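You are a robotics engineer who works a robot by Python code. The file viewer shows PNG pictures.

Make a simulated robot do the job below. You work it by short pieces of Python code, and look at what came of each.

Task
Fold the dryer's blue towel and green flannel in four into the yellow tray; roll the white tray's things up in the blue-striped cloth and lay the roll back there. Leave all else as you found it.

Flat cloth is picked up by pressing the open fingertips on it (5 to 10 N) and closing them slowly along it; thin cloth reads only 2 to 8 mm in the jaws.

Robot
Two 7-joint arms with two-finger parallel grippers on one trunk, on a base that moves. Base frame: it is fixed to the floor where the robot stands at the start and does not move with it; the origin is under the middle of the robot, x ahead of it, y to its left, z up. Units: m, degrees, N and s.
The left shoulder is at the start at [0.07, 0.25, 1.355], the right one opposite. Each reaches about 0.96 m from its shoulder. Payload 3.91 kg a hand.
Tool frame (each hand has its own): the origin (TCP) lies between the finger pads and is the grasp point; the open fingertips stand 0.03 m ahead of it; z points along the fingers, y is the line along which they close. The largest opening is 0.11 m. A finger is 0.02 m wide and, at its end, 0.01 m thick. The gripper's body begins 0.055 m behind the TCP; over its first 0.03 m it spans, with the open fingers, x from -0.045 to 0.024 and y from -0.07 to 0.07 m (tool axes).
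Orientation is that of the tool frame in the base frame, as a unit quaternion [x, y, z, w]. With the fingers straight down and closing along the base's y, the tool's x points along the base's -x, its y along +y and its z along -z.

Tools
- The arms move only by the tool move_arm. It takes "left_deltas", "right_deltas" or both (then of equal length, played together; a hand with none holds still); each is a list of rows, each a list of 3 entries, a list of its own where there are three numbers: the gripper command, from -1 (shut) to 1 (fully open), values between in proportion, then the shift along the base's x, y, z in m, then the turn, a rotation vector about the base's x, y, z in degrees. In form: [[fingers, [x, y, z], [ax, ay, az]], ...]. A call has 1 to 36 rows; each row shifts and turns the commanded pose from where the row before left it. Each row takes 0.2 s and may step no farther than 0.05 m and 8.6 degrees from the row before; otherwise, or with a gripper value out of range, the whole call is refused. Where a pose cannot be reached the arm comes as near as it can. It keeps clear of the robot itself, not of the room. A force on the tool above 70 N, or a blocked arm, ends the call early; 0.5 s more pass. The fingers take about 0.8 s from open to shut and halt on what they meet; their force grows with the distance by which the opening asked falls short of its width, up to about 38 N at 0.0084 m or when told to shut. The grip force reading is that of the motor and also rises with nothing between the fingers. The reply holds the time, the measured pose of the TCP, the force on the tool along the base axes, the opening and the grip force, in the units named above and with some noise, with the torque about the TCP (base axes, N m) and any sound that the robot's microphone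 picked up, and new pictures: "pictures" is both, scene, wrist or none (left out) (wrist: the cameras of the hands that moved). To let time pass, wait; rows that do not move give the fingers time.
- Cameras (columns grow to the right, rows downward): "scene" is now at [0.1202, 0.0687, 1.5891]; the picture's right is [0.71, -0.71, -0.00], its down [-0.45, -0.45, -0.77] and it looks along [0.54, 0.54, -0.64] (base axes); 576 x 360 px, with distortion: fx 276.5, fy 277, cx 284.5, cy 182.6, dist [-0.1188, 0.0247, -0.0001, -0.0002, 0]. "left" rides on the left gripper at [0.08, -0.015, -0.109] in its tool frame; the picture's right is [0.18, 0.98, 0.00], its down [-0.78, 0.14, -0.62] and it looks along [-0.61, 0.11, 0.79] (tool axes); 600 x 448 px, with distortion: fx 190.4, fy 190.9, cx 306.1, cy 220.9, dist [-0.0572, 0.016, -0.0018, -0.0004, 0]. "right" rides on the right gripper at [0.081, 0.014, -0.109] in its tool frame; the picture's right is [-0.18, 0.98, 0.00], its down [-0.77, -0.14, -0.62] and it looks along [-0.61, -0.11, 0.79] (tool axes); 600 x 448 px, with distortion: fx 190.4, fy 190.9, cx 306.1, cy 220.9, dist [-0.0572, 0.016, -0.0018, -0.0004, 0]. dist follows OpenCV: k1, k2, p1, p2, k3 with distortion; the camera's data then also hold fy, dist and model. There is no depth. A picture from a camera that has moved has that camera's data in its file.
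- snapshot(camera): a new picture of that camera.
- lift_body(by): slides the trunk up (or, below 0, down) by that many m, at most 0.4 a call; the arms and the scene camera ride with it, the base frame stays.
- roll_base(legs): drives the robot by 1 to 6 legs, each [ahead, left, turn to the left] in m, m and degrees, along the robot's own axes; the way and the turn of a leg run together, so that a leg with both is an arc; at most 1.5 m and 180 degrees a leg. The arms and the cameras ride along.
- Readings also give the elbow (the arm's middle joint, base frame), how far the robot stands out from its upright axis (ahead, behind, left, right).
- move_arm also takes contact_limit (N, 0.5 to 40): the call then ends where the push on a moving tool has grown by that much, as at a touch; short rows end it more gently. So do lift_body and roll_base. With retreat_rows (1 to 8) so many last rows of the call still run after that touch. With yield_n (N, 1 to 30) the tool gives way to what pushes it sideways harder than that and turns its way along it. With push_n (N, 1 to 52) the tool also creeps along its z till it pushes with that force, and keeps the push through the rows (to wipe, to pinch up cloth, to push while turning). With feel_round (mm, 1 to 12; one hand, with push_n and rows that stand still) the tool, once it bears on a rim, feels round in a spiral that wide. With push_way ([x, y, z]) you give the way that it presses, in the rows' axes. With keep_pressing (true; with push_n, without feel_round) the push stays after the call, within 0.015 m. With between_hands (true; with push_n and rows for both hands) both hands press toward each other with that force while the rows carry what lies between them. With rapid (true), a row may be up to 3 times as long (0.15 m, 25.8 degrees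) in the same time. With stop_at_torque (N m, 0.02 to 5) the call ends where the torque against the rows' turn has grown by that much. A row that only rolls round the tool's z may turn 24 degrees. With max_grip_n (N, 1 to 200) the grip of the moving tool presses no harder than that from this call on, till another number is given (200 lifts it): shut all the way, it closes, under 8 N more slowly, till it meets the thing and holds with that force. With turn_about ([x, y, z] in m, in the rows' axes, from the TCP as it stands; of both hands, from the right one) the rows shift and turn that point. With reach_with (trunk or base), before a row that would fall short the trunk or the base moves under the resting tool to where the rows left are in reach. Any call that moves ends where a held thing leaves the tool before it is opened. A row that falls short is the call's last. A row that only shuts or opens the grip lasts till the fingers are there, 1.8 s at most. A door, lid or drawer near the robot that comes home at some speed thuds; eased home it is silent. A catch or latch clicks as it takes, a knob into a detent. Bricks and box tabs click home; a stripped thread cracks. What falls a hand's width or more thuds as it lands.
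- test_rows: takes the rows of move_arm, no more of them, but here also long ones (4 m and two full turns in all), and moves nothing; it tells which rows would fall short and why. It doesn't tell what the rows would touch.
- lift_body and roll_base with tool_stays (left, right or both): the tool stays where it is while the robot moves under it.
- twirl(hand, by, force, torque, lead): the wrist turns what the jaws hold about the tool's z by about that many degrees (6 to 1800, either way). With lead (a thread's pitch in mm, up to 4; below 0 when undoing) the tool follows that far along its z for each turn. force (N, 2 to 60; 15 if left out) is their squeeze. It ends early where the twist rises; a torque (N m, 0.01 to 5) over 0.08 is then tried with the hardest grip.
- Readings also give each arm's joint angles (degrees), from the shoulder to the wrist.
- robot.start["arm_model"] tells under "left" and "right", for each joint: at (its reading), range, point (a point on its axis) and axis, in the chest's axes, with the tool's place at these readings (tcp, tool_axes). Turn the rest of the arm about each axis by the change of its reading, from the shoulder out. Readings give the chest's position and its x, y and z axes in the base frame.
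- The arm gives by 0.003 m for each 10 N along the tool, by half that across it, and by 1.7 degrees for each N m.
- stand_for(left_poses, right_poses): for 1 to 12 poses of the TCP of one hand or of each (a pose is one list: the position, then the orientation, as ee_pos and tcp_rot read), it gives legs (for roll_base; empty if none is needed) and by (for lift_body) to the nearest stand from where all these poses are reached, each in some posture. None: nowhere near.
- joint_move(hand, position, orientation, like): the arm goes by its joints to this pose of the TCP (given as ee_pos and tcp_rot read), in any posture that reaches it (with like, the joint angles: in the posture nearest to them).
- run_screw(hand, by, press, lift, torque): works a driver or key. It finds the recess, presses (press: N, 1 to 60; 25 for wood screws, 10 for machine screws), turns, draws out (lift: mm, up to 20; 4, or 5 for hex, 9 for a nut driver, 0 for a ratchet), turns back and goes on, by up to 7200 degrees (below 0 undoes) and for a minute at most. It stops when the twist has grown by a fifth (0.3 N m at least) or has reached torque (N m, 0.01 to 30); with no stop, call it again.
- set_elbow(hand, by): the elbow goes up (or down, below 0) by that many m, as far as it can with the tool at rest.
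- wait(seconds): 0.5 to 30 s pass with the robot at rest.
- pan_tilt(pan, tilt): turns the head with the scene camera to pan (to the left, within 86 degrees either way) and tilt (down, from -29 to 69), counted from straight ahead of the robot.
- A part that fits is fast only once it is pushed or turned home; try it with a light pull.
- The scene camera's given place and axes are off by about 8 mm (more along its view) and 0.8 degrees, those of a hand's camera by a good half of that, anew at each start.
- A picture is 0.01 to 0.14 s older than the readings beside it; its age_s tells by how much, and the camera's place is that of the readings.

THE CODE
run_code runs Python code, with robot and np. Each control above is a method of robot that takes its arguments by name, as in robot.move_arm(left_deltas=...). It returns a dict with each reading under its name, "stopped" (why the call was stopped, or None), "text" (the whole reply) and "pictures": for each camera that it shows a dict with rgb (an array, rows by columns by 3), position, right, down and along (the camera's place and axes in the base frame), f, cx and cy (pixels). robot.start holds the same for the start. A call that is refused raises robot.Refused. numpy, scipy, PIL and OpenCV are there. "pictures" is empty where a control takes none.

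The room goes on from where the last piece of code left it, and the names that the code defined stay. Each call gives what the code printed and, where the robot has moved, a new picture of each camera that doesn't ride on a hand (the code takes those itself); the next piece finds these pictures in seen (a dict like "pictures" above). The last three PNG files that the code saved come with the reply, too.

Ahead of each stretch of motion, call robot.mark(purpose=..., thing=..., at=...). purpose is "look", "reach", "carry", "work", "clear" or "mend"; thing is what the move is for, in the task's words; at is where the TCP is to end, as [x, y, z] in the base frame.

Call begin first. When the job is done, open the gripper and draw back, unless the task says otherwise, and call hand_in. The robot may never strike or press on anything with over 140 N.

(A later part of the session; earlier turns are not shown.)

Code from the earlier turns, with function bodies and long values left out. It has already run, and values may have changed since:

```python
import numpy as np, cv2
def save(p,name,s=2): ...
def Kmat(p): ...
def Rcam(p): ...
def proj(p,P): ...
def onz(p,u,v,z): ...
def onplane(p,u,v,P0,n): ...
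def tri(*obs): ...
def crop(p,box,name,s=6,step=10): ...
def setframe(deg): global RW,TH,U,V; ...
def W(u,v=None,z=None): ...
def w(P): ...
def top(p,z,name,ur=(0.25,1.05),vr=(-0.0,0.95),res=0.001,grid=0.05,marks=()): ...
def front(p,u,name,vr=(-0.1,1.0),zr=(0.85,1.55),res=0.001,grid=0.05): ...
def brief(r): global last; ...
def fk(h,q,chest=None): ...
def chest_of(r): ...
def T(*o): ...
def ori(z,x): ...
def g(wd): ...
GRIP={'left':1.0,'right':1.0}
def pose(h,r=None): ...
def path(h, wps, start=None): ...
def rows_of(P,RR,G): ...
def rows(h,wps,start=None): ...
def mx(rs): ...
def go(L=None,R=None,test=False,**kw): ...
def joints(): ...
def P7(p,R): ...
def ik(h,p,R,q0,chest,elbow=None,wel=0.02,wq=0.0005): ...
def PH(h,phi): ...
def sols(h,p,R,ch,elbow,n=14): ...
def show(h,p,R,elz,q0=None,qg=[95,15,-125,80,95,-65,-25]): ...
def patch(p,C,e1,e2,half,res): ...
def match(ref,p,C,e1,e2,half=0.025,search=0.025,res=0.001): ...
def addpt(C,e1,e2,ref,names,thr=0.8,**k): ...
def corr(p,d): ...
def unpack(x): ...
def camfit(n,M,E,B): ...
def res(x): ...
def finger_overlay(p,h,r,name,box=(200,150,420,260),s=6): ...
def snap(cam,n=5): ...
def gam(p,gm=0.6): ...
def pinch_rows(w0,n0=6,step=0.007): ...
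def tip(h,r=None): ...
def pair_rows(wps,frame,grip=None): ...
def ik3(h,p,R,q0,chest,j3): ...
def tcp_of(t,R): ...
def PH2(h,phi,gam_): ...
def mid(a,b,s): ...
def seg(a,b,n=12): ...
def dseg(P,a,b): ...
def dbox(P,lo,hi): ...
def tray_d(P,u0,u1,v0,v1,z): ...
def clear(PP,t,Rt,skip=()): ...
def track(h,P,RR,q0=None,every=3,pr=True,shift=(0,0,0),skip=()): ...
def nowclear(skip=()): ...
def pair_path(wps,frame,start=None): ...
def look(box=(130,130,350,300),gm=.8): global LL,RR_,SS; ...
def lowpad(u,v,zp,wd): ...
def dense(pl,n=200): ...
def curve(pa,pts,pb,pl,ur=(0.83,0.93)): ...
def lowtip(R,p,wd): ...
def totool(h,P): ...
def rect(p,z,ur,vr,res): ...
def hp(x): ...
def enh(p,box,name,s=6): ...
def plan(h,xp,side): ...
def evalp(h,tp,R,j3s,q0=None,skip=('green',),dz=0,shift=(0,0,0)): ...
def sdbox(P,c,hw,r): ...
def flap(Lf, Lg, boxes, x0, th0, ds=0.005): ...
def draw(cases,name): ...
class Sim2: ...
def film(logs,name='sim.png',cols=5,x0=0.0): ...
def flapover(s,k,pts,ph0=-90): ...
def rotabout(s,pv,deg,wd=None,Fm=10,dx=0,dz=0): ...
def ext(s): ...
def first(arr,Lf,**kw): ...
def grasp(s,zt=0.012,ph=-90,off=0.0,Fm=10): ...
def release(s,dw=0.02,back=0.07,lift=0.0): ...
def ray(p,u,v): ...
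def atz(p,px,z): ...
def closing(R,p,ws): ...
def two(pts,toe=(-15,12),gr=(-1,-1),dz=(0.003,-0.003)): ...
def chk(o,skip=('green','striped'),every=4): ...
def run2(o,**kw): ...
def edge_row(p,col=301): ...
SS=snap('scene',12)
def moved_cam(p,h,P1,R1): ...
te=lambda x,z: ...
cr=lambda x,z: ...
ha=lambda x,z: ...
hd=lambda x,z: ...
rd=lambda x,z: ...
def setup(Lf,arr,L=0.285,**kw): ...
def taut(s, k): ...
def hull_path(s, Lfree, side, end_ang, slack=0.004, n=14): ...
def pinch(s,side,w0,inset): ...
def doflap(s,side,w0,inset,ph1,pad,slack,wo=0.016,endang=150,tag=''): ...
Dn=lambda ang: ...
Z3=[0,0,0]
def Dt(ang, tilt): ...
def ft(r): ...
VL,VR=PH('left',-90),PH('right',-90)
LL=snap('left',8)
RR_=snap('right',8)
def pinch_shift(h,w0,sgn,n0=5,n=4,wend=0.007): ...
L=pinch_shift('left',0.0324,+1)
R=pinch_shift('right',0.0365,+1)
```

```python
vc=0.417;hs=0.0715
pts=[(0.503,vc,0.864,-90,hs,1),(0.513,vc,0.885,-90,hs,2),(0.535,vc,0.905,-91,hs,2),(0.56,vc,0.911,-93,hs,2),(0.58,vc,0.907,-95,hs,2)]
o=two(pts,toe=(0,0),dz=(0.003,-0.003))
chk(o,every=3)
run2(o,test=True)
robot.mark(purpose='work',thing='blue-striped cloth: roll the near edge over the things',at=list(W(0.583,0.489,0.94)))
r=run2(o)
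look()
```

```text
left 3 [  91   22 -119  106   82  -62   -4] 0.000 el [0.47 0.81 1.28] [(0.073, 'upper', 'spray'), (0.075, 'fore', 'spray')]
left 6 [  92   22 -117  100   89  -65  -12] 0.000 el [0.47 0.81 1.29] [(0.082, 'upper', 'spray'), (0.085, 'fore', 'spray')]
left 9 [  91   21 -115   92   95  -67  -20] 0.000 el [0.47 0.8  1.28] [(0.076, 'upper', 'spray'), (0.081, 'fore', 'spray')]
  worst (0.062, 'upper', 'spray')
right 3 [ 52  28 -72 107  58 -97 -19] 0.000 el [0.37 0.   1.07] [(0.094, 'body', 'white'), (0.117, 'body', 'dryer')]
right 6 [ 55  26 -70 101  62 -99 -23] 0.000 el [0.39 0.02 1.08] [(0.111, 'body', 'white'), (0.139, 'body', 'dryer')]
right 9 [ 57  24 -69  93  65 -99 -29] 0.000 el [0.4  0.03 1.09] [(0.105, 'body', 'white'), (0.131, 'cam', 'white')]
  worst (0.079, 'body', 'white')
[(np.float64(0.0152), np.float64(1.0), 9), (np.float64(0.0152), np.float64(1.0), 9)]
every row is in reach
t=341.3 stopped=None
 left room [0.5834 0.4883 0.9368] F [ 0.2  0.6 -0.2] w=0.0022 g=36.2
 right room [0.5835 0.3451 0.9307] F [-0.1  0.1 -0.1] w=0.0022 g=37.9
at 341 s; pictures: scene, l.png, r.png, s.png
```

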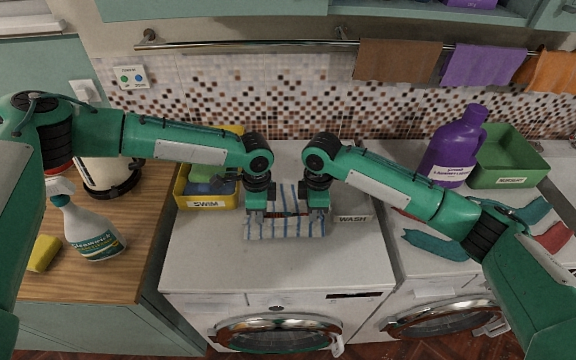

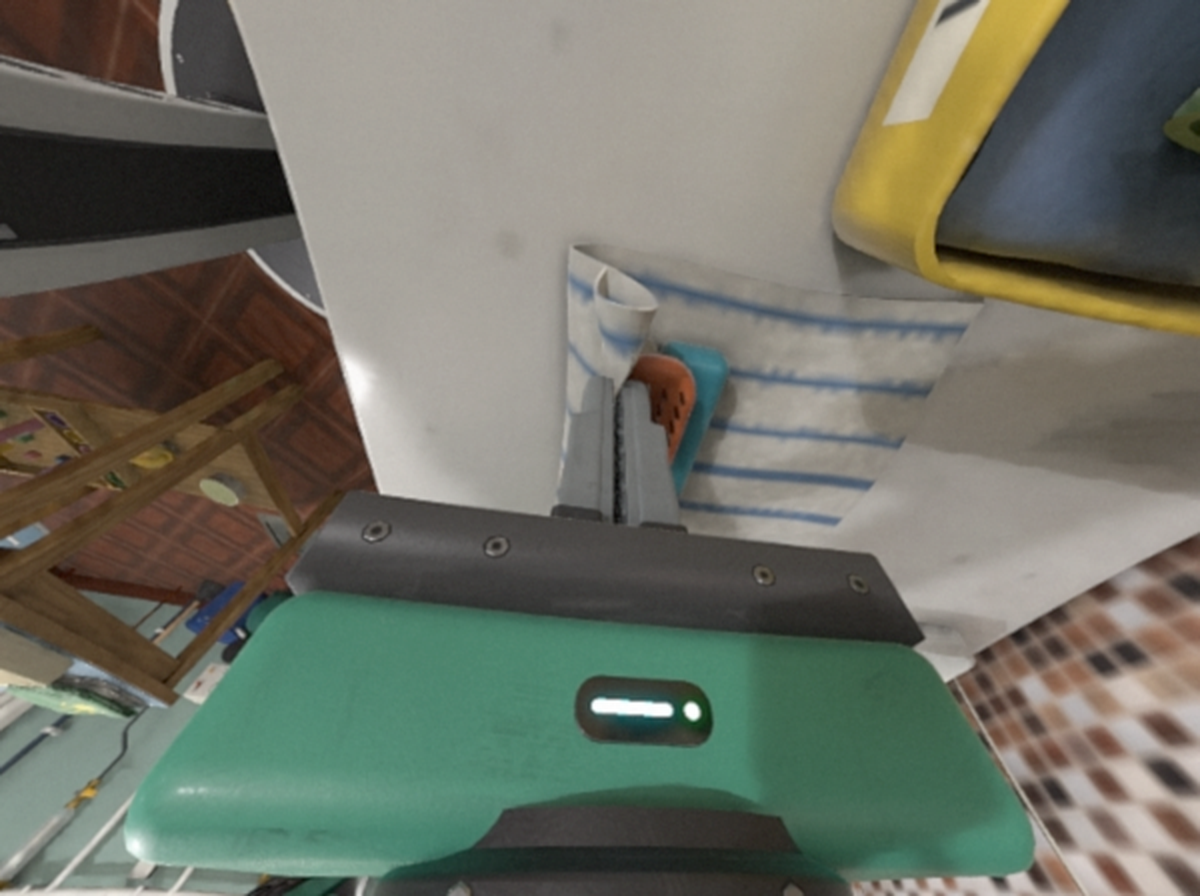

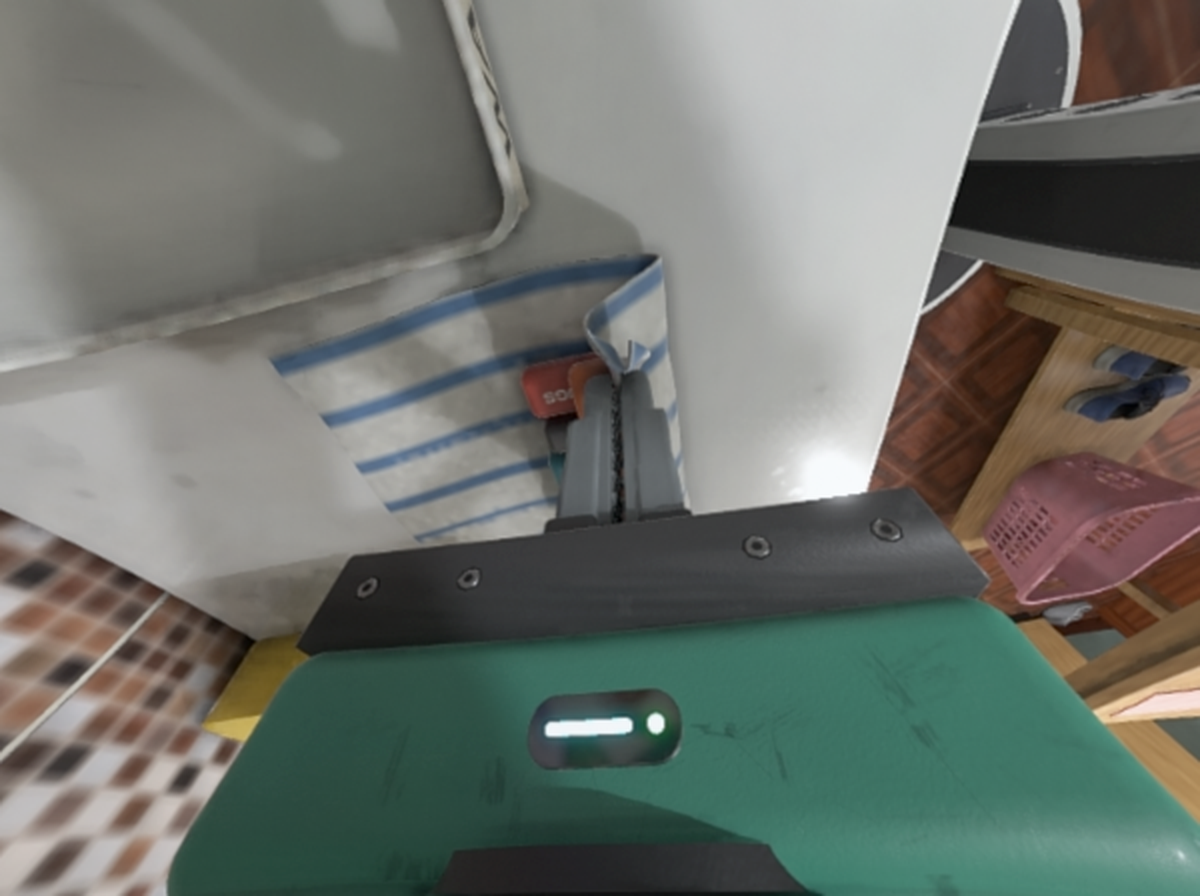

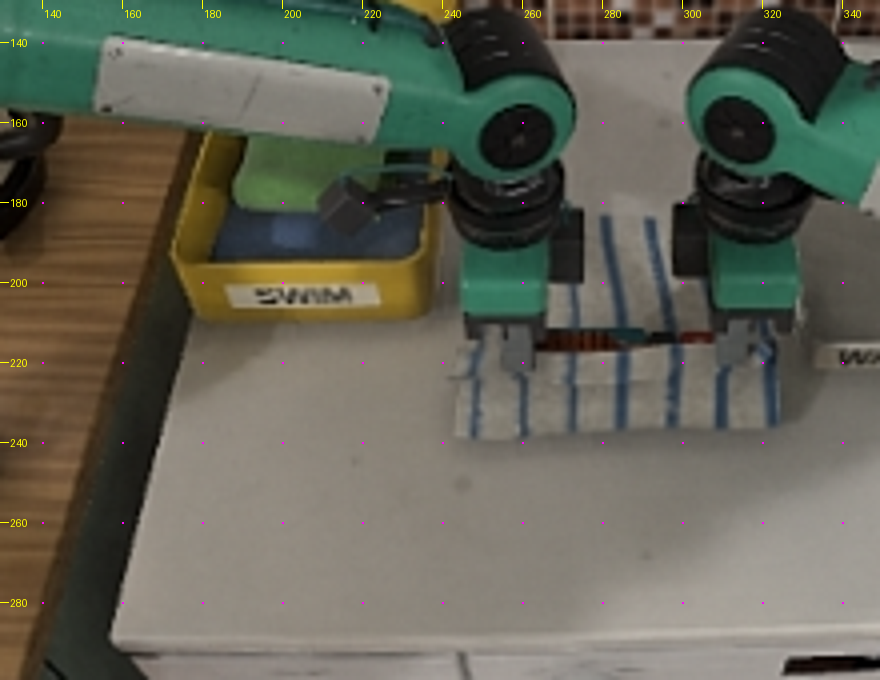

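```python
crop(gam(LL,0.8),(260,100,400,270),'l.png',6,10)
crop(gam(RR_,0.7),(230,110,370,270),'r.png',6,10)
crop(SS,(225,180,345,260),'s.png',9,10)
print(onz(LL,285,122,0.852), onz(RR_,330,128,0.852), onz(SS,284,238,0.852))
print(tip('left'),tip('right'))
```

```text
[0.3323 0.6859 0.852 ] [0.412  0.4788 0.852 ] [0.3788 0.5852 0.852 ]
[0.5809 0.4883 0.9069] [0.581  0.3453 0.9008]
at 341 s; pictures: l.png, r.png, s.png
```

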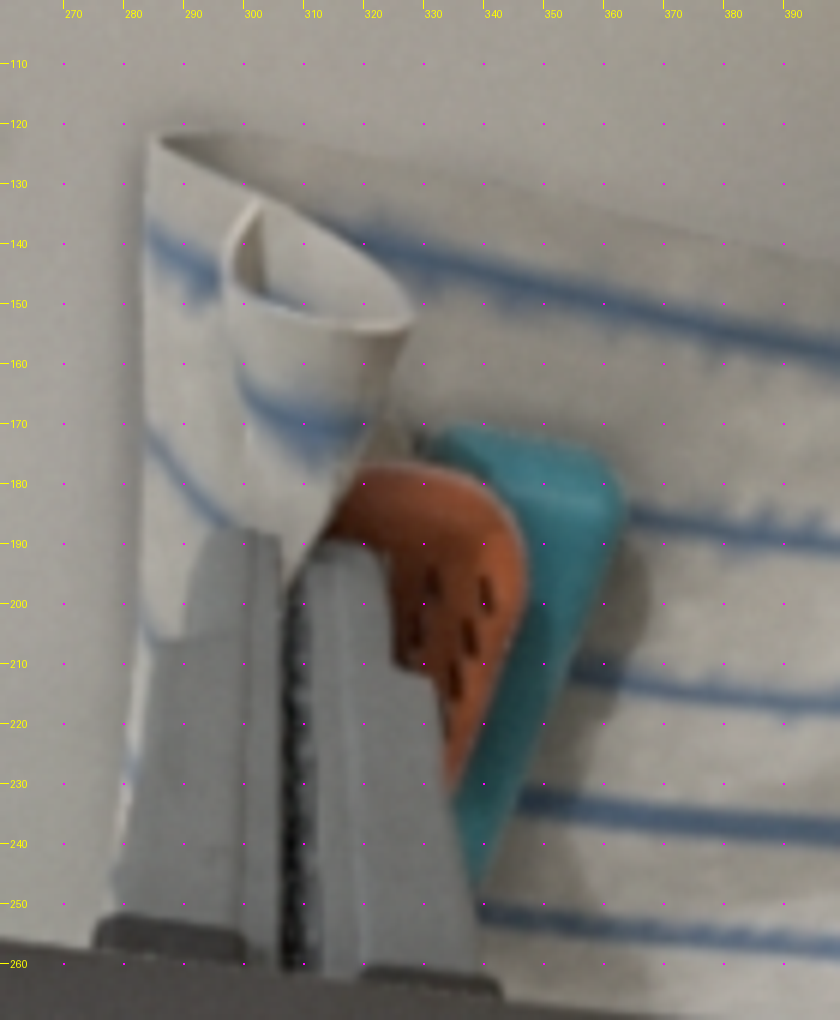

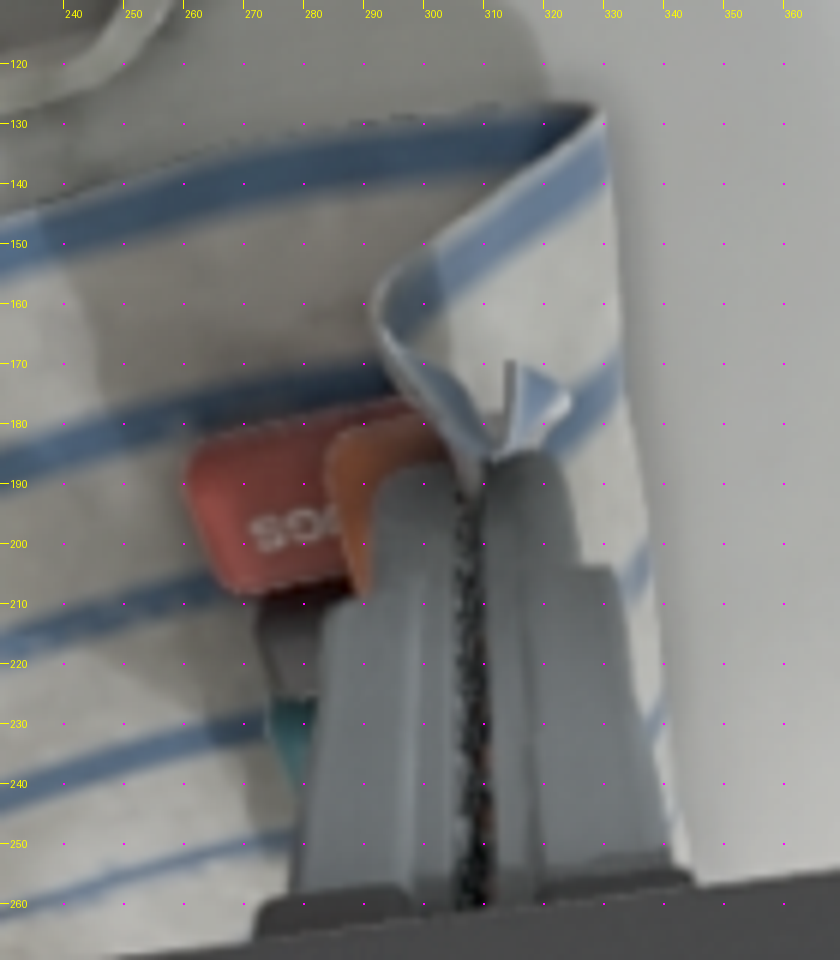

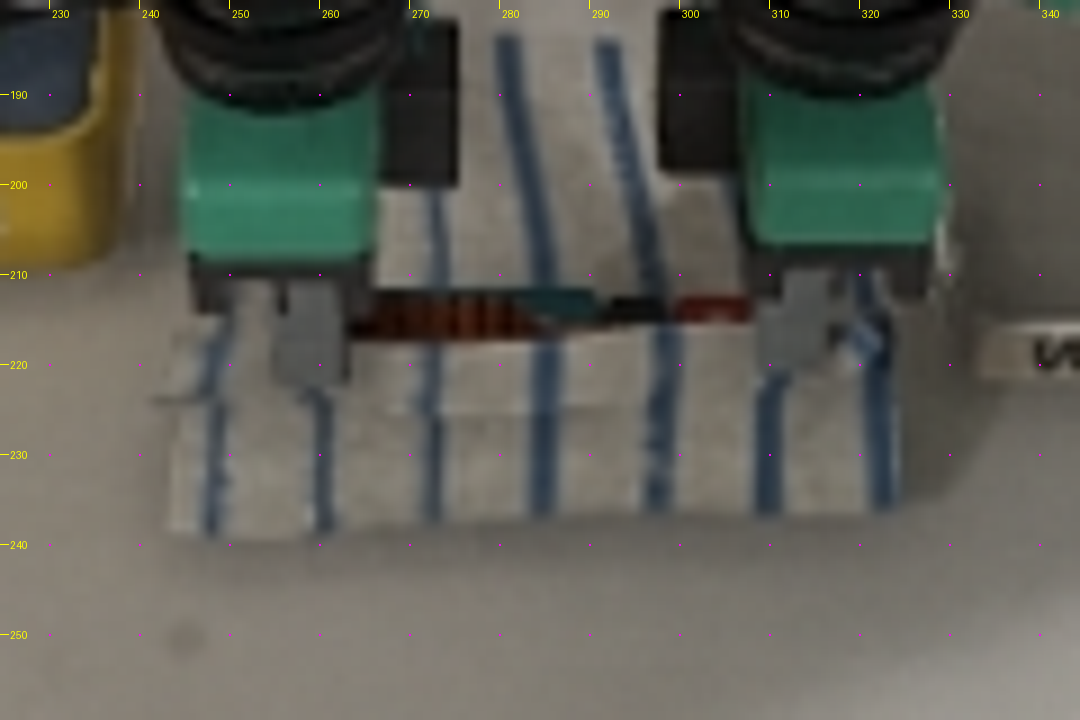

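```python
def mk(h,v,pts):
    wp=[]
    for (u,z,ph,gg,n) in pts:
        R=PH(h,ph); wp.append((tcp_of((u,v,z),R),R,gg,n))
    return wp
g16=float(g(0.016)); g36=float(g(0.036))
o={'left':mk('left',0.4885,[(0.597,0.9055,-96,-1,2),(0.598,0.9055,-96,g16,1),(0.599,0.9055,-96,g16,1),(0.625,0.905,-94,g16,3),(0.652,0.900,-91,g16,3),(0.675,0.905,-90,g16,2)]),
   'right':mk('right',0.3455,[(0.597,0.896,-96,-1,2),(0.598,0.896,-96,g16,1),(0.599,0.896,-96,g16,1),(0.625,0.894,-94,g16,3),(0.652,0.891,-91,g16,3),(0.675,0.899,-90,g16,2)])}
chk(o,every=3)
run2(o,test=True)
```

```text
left 3 [  90   20 -114   88   96  -68  -24] 0.000 el [0.48 0.79 1.28] [(0.071, 'upper', 'spray'), (0.076, 'fore', 'spray')]
left 6 [  89   19 -114   85   96  -68  -25] 0.000 el [0.48 0.79 1.28] [(0.072, 'upper', 'spray'), (0.077, 'fore', 'spray')]
left 9 [  89   18 -114   81   95  -66  -27] 0.000 el [0.48 0.78 1.27] [(0.073, 'upper', 'spray'), (0.078, 'fore', 'spray')]
left 12 [  89   16 -114   76   95  -66  -31] 0.000 el [0.49 0.77 1.27] [(0.077, 'upper', 'spray'), (0.082, 'fore', 'spray')]
  worst (0.071, 'upper', 'spray')
right 3 [ 58  22 -69  88  65 -98 -31] 0.000 el [0.41 0.04 1.09] [(0.097, 'body', 'white'), (0.122, 'cam', 'white')]
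right 6 [ 58  22 -69  86  64 -97 -33] 0.000 el [0.42 0.05 1.09] [(0.097, 'body', 'white'), (0.122, 'cam', 'white')]
right 9 [ 59  20 -70  82  62 -95 -35] 0.000 el [0.42 0.05 1.1 ] [(0.097, 'body', 'white'), (0.121, 'cam', 'white')]
right 12 [ 61  19 -70  76  61 -93 -38] 0.000 el [0.43 0.07 1.11] [(0.107, 'body', 'white'), (0.128, 'cam', 'white')]
  worst (0.097, 'body', 'white')
[(np.float64(0.0124), np.float64(1.0), 12), (np.float64(0.0131), np.float64(1.0), 12)]
every row is in reach
at 341 s; pictures: scene
```

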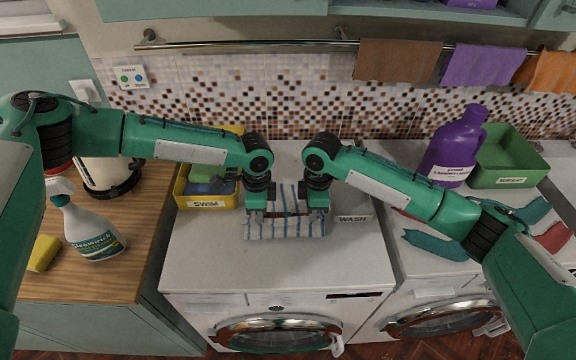

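```python
robot.mark(purpose='work',thing='blue-striped cloth: smooth the near flap over the things',at=list(W(0.675,0.4885,0.935)))
r=run2(o)
look()
```

```text
t=345.0 stopped=None
 left room [0.6751 0.4891 0.9354] F [ 0.1  0.4 -0.1] w=0.0162 g=0.0
 right room [0.6753 0.346  0.9278] F [-0.2  0.5  0.1] w=0.0162 g=0.1
at 345 s; pictures: scene, l.png, r.png, s.png
```

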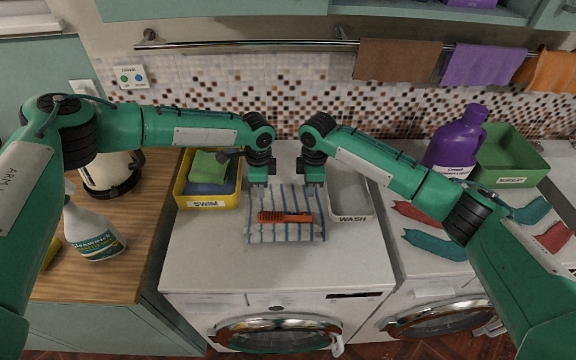

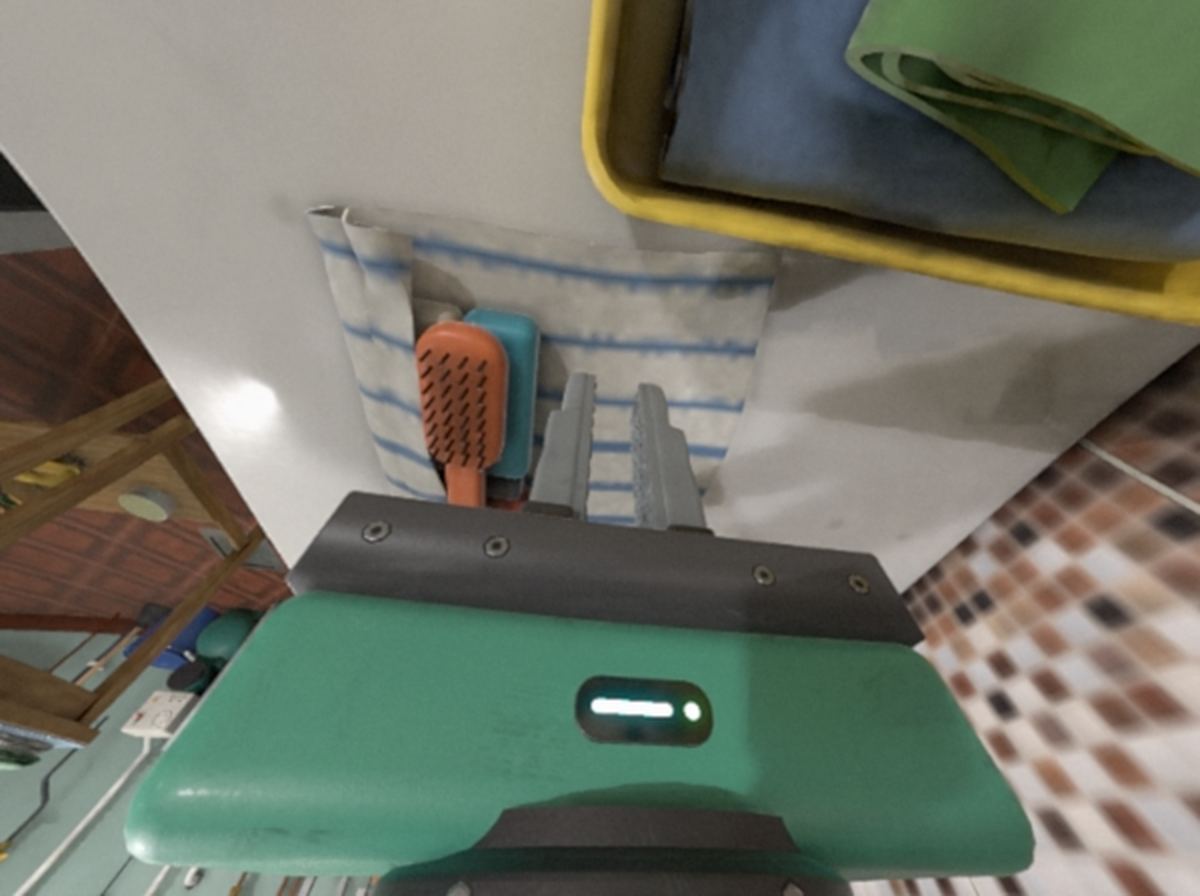

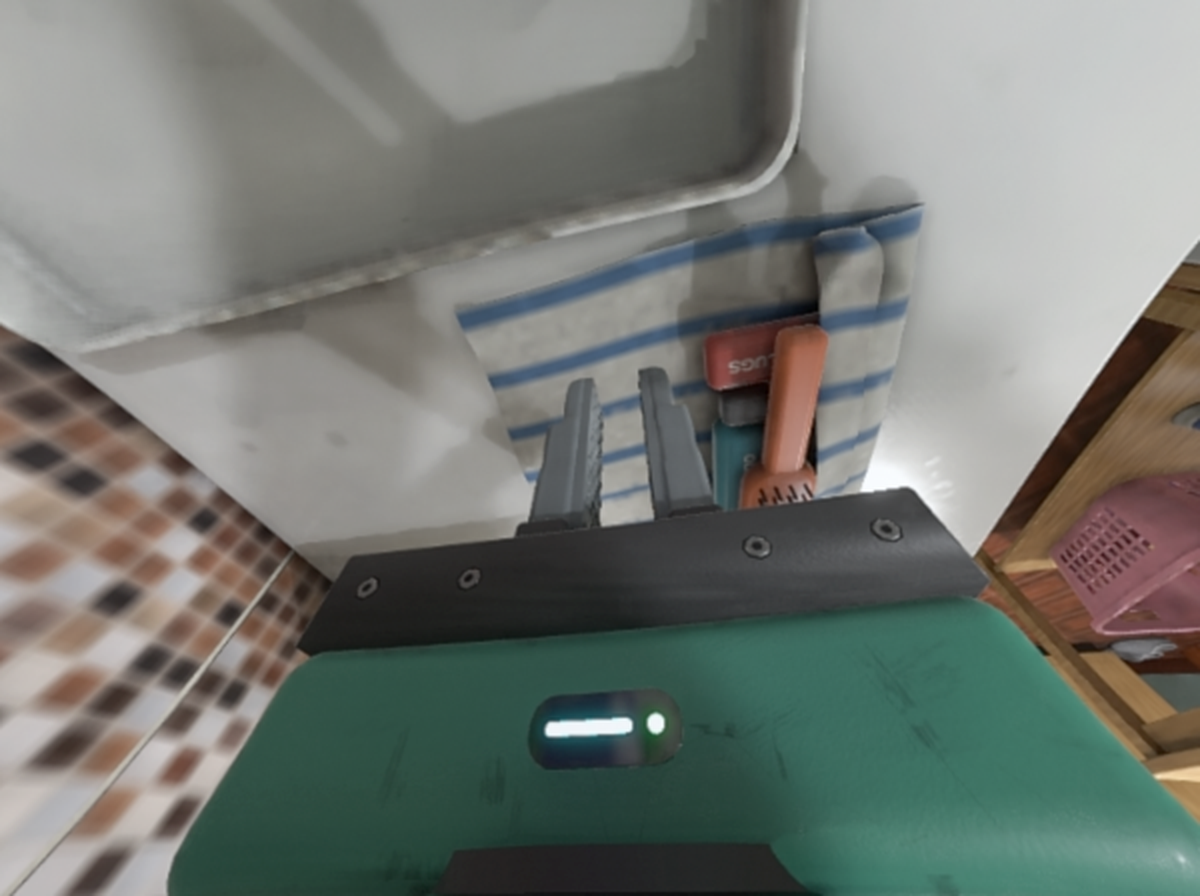

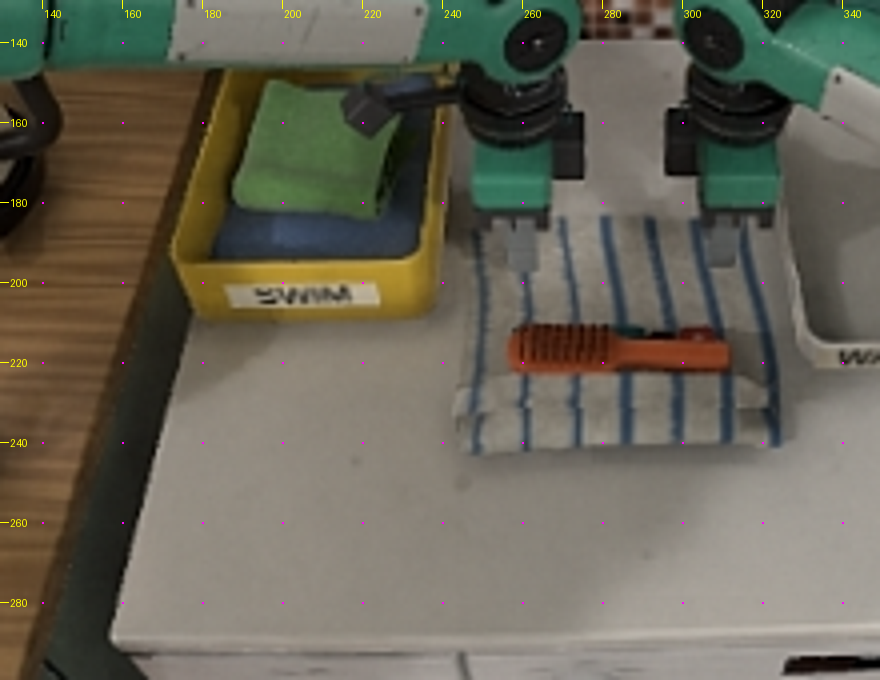

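```python
crop(gam(LL,0.9),(140,90,290,260),'l.png',6,10)
crop(gam(RR_,0.8),(340,90,480,260),'r.png',6,10)
crop(SS,(225,175,345,260),'s.png',9,10)
```

```text
at 345 s; pictures: l.png, r.png, s.png
```

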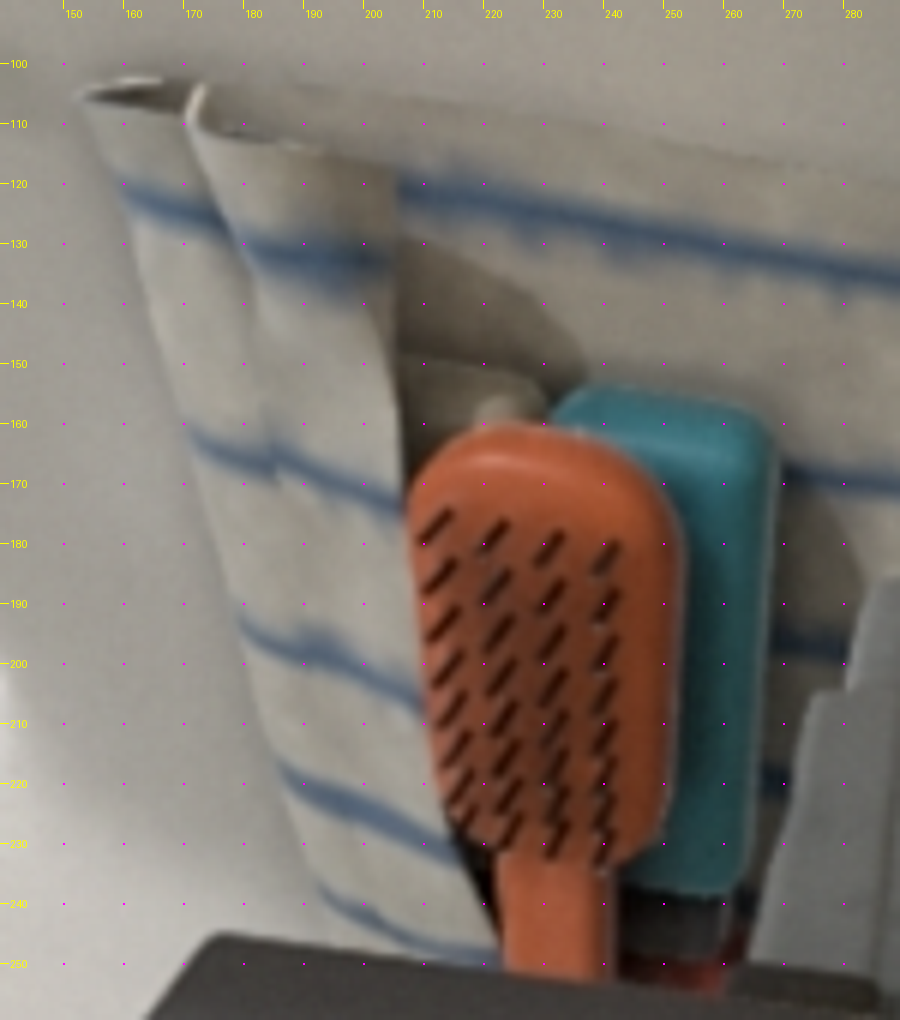

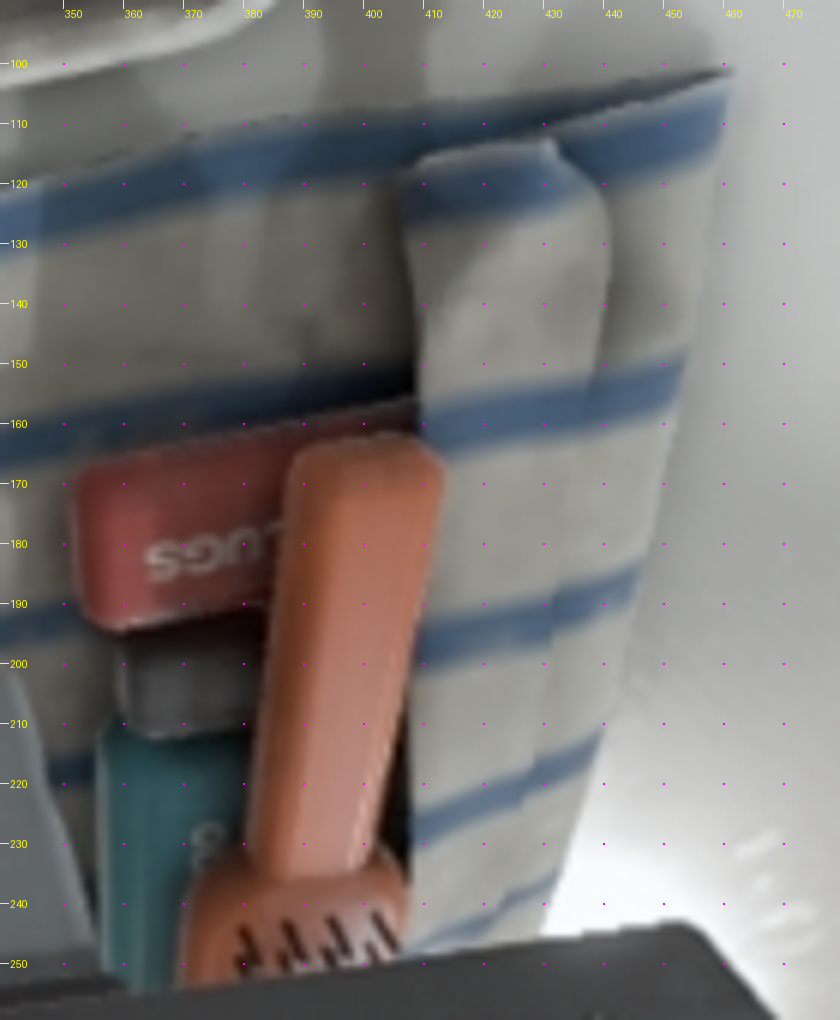

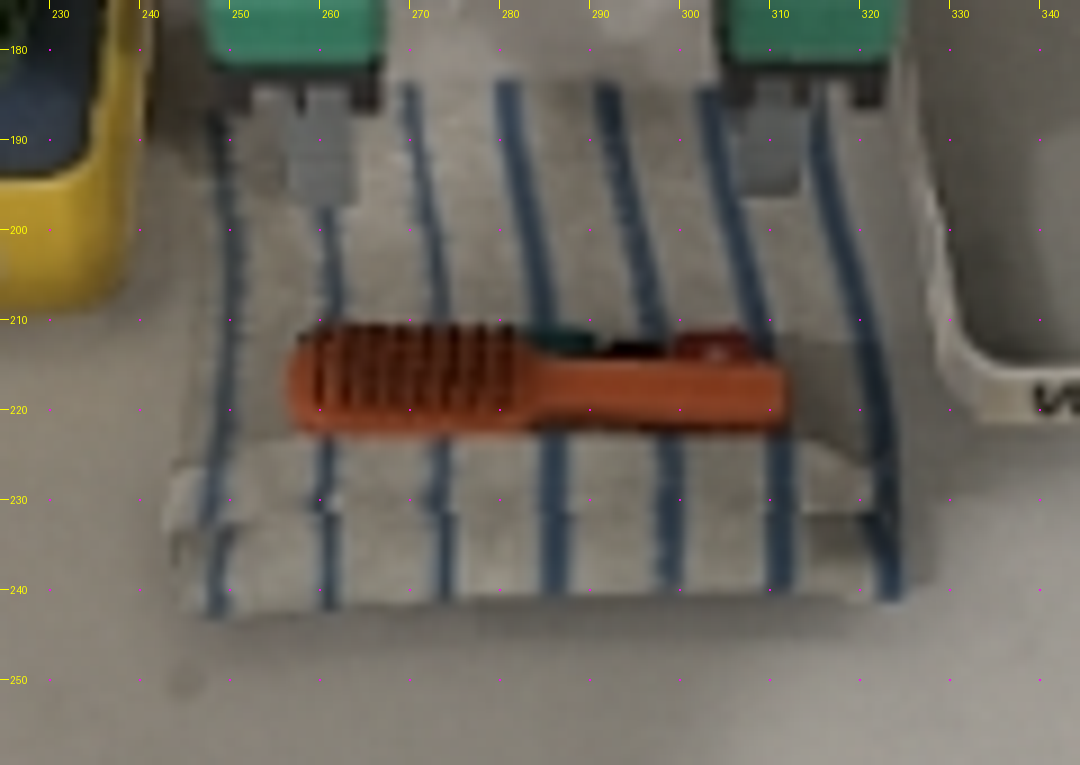

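```python
F={'1 fold':[(LL,159,121),(SS,248.5,243)],'1 hem':[(LL,179,130),(SS,248,233)],'1 apex':[(LL,205,133),(SS,249,224.5)],
'2 fold':[(LL,171,161),(SS,261,242)],'2 hem':[(LL,185,165),(SS,260.5,231.5)],'2 apex':[(LL,207,175),(SS,261,223)],
'3 fold':[(LL,179,193),(SS,273.7,241.5)],'3 apex':[(LL,211,207),(SS,273.5,223)],
'4 fold':[(LL,186,217),(RR_,439,214),(SS,286,241)],'4 hem':[(RR_,426,221),(SS,286,231.5)],'4 apex':[(LL,216,232),(RR_,408,227),(SS,286,222.5)],
'5 fold':[(RR_,446,187),(SS,298.7,240.7)],'5 hem':[(RR_,431,193),(SS,299,231.5)],'5 apex':[(RR_,409,197),(SS,299,222.5)],
'6 fold':[(RR_,453,152),(SS,311,240.5)],'6 hem':[(RR_,437,157),(SS,311,231.3)],'6 apex':[(RR_,410,162),(SS,311,223)],
'7 fold':[(RR_,460,110),(SS,323,241)],'7 hem':[(RR_,436,120),(SS,321.5,231)],'7 apex':[(RR_,407,123),(SS,321.5,226)]}
for k,v in F.items():
    print(k,end=' '); x=T(*v)
    if x is not None: print(x)
```

```text
1 fold (array([0.5358, 0.516 , 0.8603]), [0.0003, 0.0003])
1 hem (array([0.5595, 0.5166, 0.8733]), [0.001, 0.001])
1 apex (array([0.5836, 0.517 , 0.8769]), [0.0009, 0.0009])
2 fold (array([0.5384, 0.4814, 0.8619]), [0.0008, 0.0008])
2 hem (array([0.5612, 0.4848, 0.8764]), [0.0013, 0.0013])
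2 apex (array([0.5838, 0.4832, 0.8841]), [0.0004, 0.0004])
3 fold (array([0.5394, 0.4468, 0.8637]), [0.0015, 0.0015])
3 apex (array([0.5834, 0.4488, 0.8848]), [0.0001, 0.0001])
4 fold (array([0.5395, 0.4145, 0.8661]), [0.0027, 0.002, 0.0012])
4 hem (array([0.5589, 0.4138, 0.8786]), [0.0015, 0.0015])
4 apex (array([0.5828, 0.4135, 0.8844]), [0.0016, 0.0033, 0.0023])
5 fold (array([0.5387, 0.381 , 0.8663]), [0.0002, 0.0002])
5 hem (array([0.5601, 0.379 , 0.877 ]), [0.0011, 0.0011])
5 apex (array([0.5846, 0.3772, 0.8824]), [0.0023, 0.0023])
6 fold (array([0.5401, 0.3466, 0.8634]), [0.0013, 0.0013])
6 hem (array([0.5615, 0.3449, 0.8744]), [0.0025, 0.0025])
6 apex (array([0.5863, 0.3437, 0.8775]), [0.0021, 0.0021])
7 fold (array([0.5409, 0.3129, 0.8586]), [0.0018, 0.0018])
7 hem (array([0.5659, 0.3152, 0.869 ]), [0.0024, 0.0024])
7 apex (array([0.5863, 0.3139, 0.8633]), [0.001, 0.001])
at 345 s; pictures: none, as the robot has not moved
```

```python
LL=snap('left',24); RR_=snap('right',24); SS=snap('scene',24)
from PIL import Image, ImageFilter
def zoom(p,box,name,s=12,gm=1.0,sharp=True):
    a=np.asarray(p['rgb']).astype(float)[box[1]:box[3],box[0]:box[2]]
    lo,hi=np.percentile(a,0.5),np.percentile(a,99.8)
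    a=np.clip((a-lo)/(hi-lo),0,1)**gm*255
    im=Image.fromarray(a.astype(np.uint8)).resize(((box[2]-box[0])*s,(box[3]-box[1])*s),Image.BICUBIC)
    if sharp: im=im.filter(ImageFilter.UnsharpMask(radius=s*1.2,percent=120,threshold=0))
    im.save(name)
zoom(LL,(145,92,225,172),'l.png')
zoom(RR_,(390,90,470,170),'r.png')
zoom(SS,(238,205,332,250),'s.png')
```

```text
at 345 s; pictures: l.png, r.png, s.png
```

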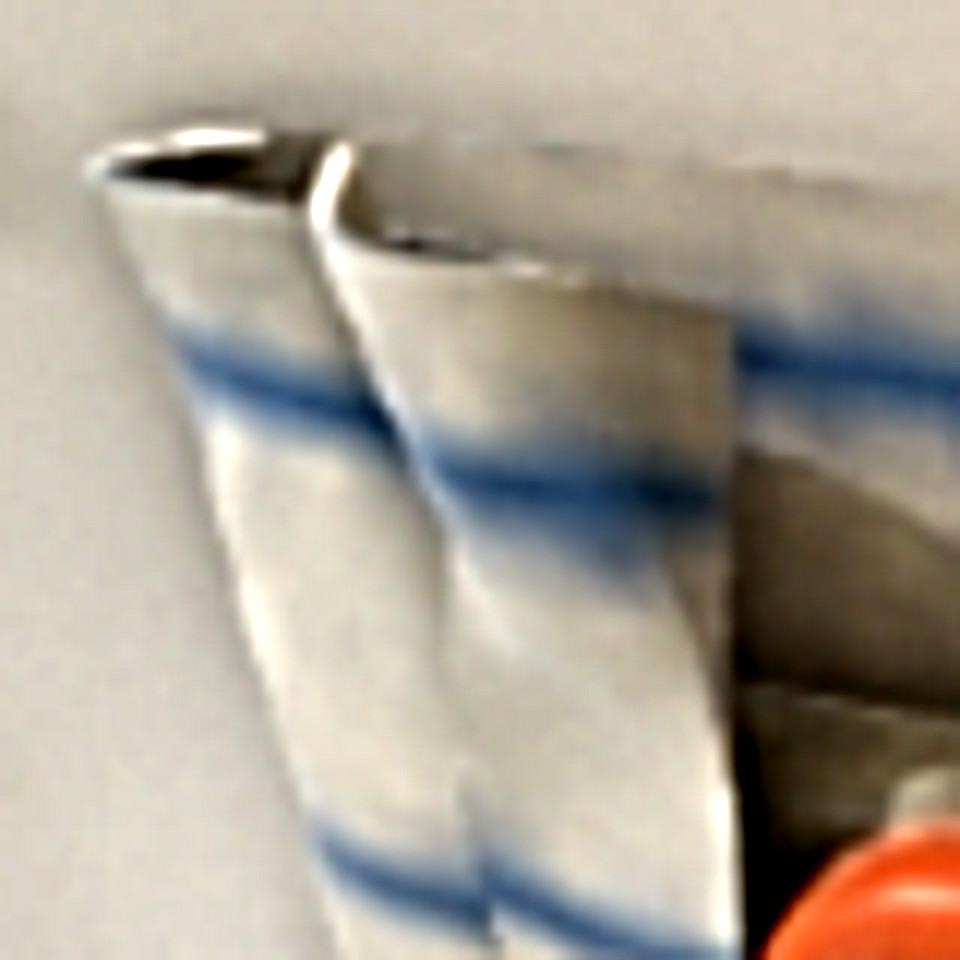

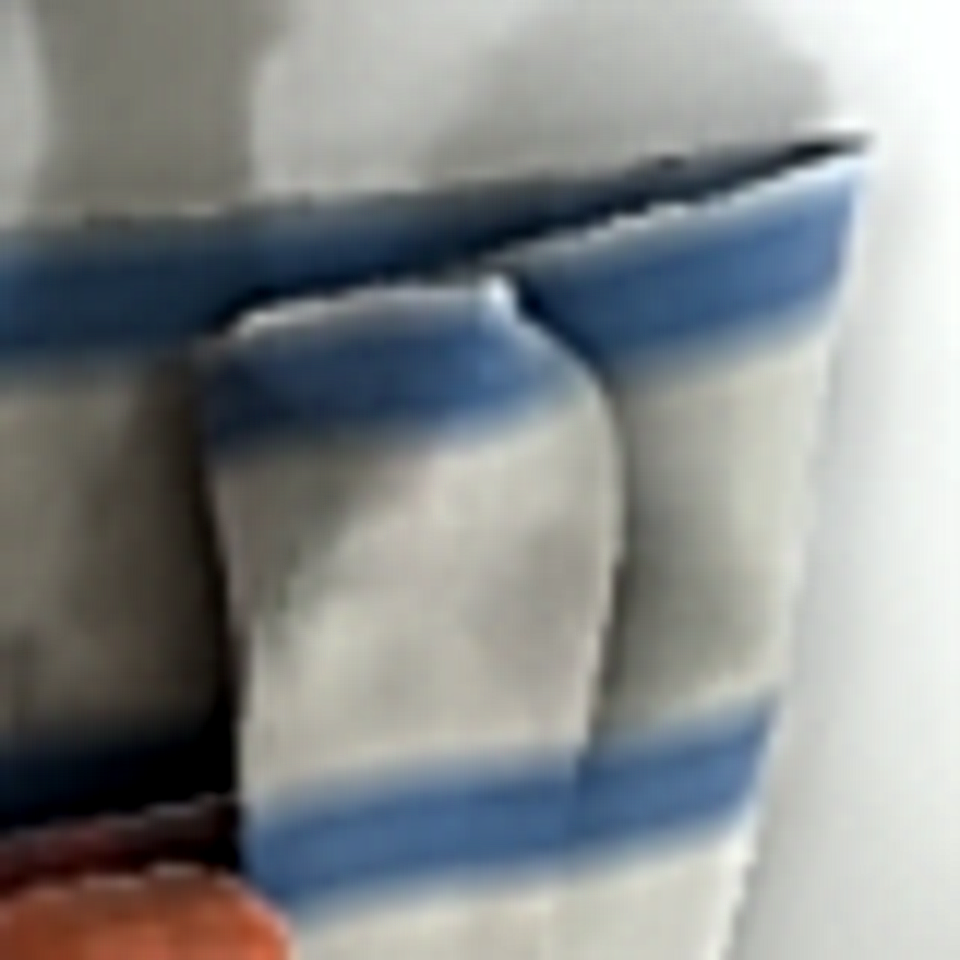

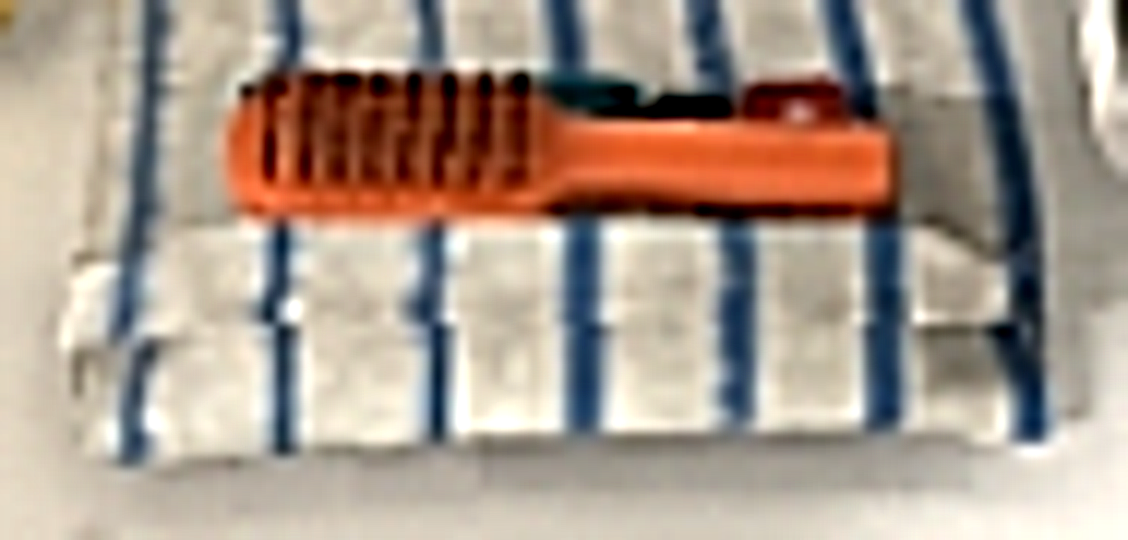

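```python
def mkP(h,pts,dz=None):
    # pts: (Pu, v, Pz, phi, opening, n[, grip]) ; P = pad edge of the near finger at its tip
    dz={'left':0.002,'right':-0.0025}[h] if dz is None else dz
    wp=[]
    for p in pts:
        u,v,z,ph,wd,n=p[:6]; R=PH(h,ph); a=np.radians(ph); nn=np.array([-np.sin(a),0,np.cos(a)])
        wp.append((tcp_of(np.array([u,v,z+dz])+nn*wd/2,R),R,p[6] if len(p)>6 else float(g(wd)),n))
    return wp
o={'left':mkP('left',[(0.63,0.500,0.916,-78,0.028,2),(0.575,0.511,0.910,-60,0.04,3),(0.546,0.512,0.886,-50,0.04,3)]),
   'right':mkP('right',[(0.63,0.335,0.914,-78,0.028,2),(0.575,0.325,0.908,-60,0.04,3),(0.546,0.324,0.886,-50,0.04,3)])}
chk(o,every=2)
run2(o,test=True)
# later part: carry over and release
o2={'left':o['left']+mkP('left',[(0.572,0.512,0.885,-50,0.002,3),(0.58,0.508,0.915,-80,0.002,5),(0.62,0.506,0.885,-125,0.002,8)]),
    'right':o['right']+mkP('right',[(0.572,0.324,0.885,-50,0.002,3),(0.58,0.328,0.915,-80,0.002,5),(0.62,0.33,0.885,-125,0.002,8)])}
chk(o2,every=4)
run2(o2,test=True)
```

```text
left 2 [  93   22 -117   94   78  -61  -12] 0.000 el [0.47 0.81 1.3 ] [(0.087, 'upper', 'spray'), (0.089, 'fore', 'spray')]
left 4 [  93   25 -119  108   56  -63    7] 0.000 el [0.47 0.83 1.3 ] [(0.078, 'fore', 'spray'), (0.081, 'upper', 'spray')]
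left 6 [  90   26 -121  116   39  -69   19] 0.000 el [0.46 0.84 1.28] [(0.061, 'fore', 'spray'), (0.064, 'upper', 'spray')]
left 8 [  86   25 -124  119   27  -75   27] 0.000 el [0.46 0.83 1.25] [(0.038, 'upper', 'spray'), (0.039, 'fore', 'spray')]
  worst (0.038, 'upper', 'spray')
right 2 [ 59  26 -71  94  52 -90 -29] 0.000 el [0.41 0.02 1.1 ] [(0.111, 'body', 'white'), (0.133, 'body', 'dryer')]
right 4 [ 54  31 -73 108  38 -88 -20] 0.000 el [ 0.38 -0.02  1.09] [(0.114, 'body', 'dryer'), (0.116, 'body', 'white')]
right 6 [ 51  34 -77 117  25 -87 -14] 0.000 el [ 0.36 -0.03  1.07] [(0.095, 'body', 'dryer'), (0.127, 'body', 'white')]
right 8 [ 47  35 -80 120  13 -86 -10] 0.000 el [ 0.34 -0.04  1.06] [(0.066, 'body', 'dryer'), (0.116, 'neck', 'dryer')]
  worst (0.066, 'body', 'dryer')
[(np.float64(0.0219), np.float64(6.16), 8), (np.float64(0.0224), np.float64(6.0), 8)]
every row is in reach
left 4 [  93   25 -119  108   56  -63    7] 0.000 el [0.47 0.83 1.3 ] [(0.078, 'fore', 'spray'), (0.081, 'upper', 'spray')]
left 8 [  86   25 -124  119   27  -75   27] 0.000 el [0.46 0.83 1.25] [(0.038, 'upper', 'spray'), (0.039, 'fore', 'spray')]
left 12 [  87   25 -123  115   35  -69   22] 0.000 el [0.46 0.83 1.26] [(0.043, 'fore', 'spray'), (0.043, 'upper', 'spray')]
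left 16 [  91   26 -115  105   74  -64   -5] 0.000 el [0.46 0.84 1.29] [(0.071, 'fore', 'spray'), (0.073, 'upper', 'spray')]
left 20 [  86   22 -109   85  100  -75  -30] 0.000 el [0.47 0.81 1.26] [(0.048, 'upper', 'spray'), (0.053, 'fore', 'spray')]
left 24 [  78   10 -106   52  115  -95  -50] 0.000 el [0.48 0.73 1.2 ] [(0.031, 'body', 'yellow'), (0.052, 'cam', 'yellow')]
  worst (0.031, 'body', 'yellow')
right 4 [ 54  31 -73 108  38 -88 -20] 0.000 el [ 0.38 -0.02  1.09] [(0.114, 'body', 'dryer'), (0.116, 'body', 'white')]
right 8 [ 47  35 -80 120  13 -86 -10] 0.000 el [ 0.34 -0.04  1.06] [(0.066, 'body', 'dryer'), (0.116, 'neck', 'dryer')]
right 12 [ 49  34 -79 115  21 -84 -13] 0.000 el [ 0.35 -0.03  1.06] [(0.066, 'body', 'dryer'), (0.107, 'body', 'white')]
right 16 [ 55  30 -70 105  52 -94 -24] 0.000 el [ 0.39 -0.    1.09] [(0.121, 'body', 'white'), (0.134, 'body', 'dryer')]
right 20 [  58   22  -67   85   70 -103  -34] 0.000 el [0.41 0.04 1.09] [(0.094, 'body', 'white'), (0.125, 'body', 'dryer')]
right 24 [  61   10  -67   52   79 -113  -50] 0.000 el [0.44 0.12 1.1 ] [(0.033, 'body', 'white'), (0.061, 'body', 'dryer')]
  worst (0.033, 'body', 'white')
[(np.float64(0.0219), np.float64(6.16), 24), (np.float64(0.0224), np.float64(6.0), 24)]
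every row is in reach
at 345 s; pictures: scene
```

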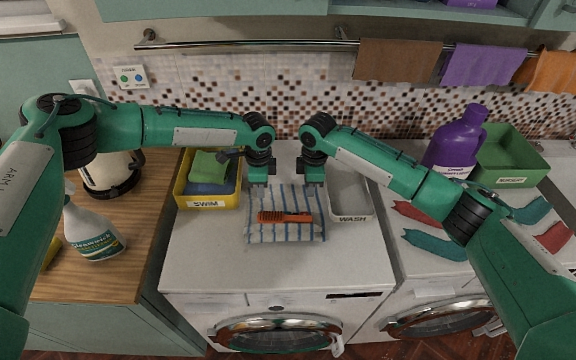

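```python
print(joints()); print(nowclear(('green','striped')))
```

```text
left [89.1, 16.5, -113.6, 76.7, 94.9, -66.7, -30.0] elbow [0.4826 0.7736 1.2741]
right [61.2, 19.0, -69.4, 77.4, 61.1, -93.0, -38.0] elbow [0.4283 0.0656 1.1102]
chest [0.0274 0.4322 1.288 ]
None
left [(0.078, 'upper', 'spray'), (0.083, 'fore', 'spray'), (0.086, 'body', 'yellow')]
right [(0.107, 'body', 'white'), (0.129, 'cam', 'white'), (0.132, 'neck', 'white')]
None
at 345 s; pictures: none, as the robot has not moved
```

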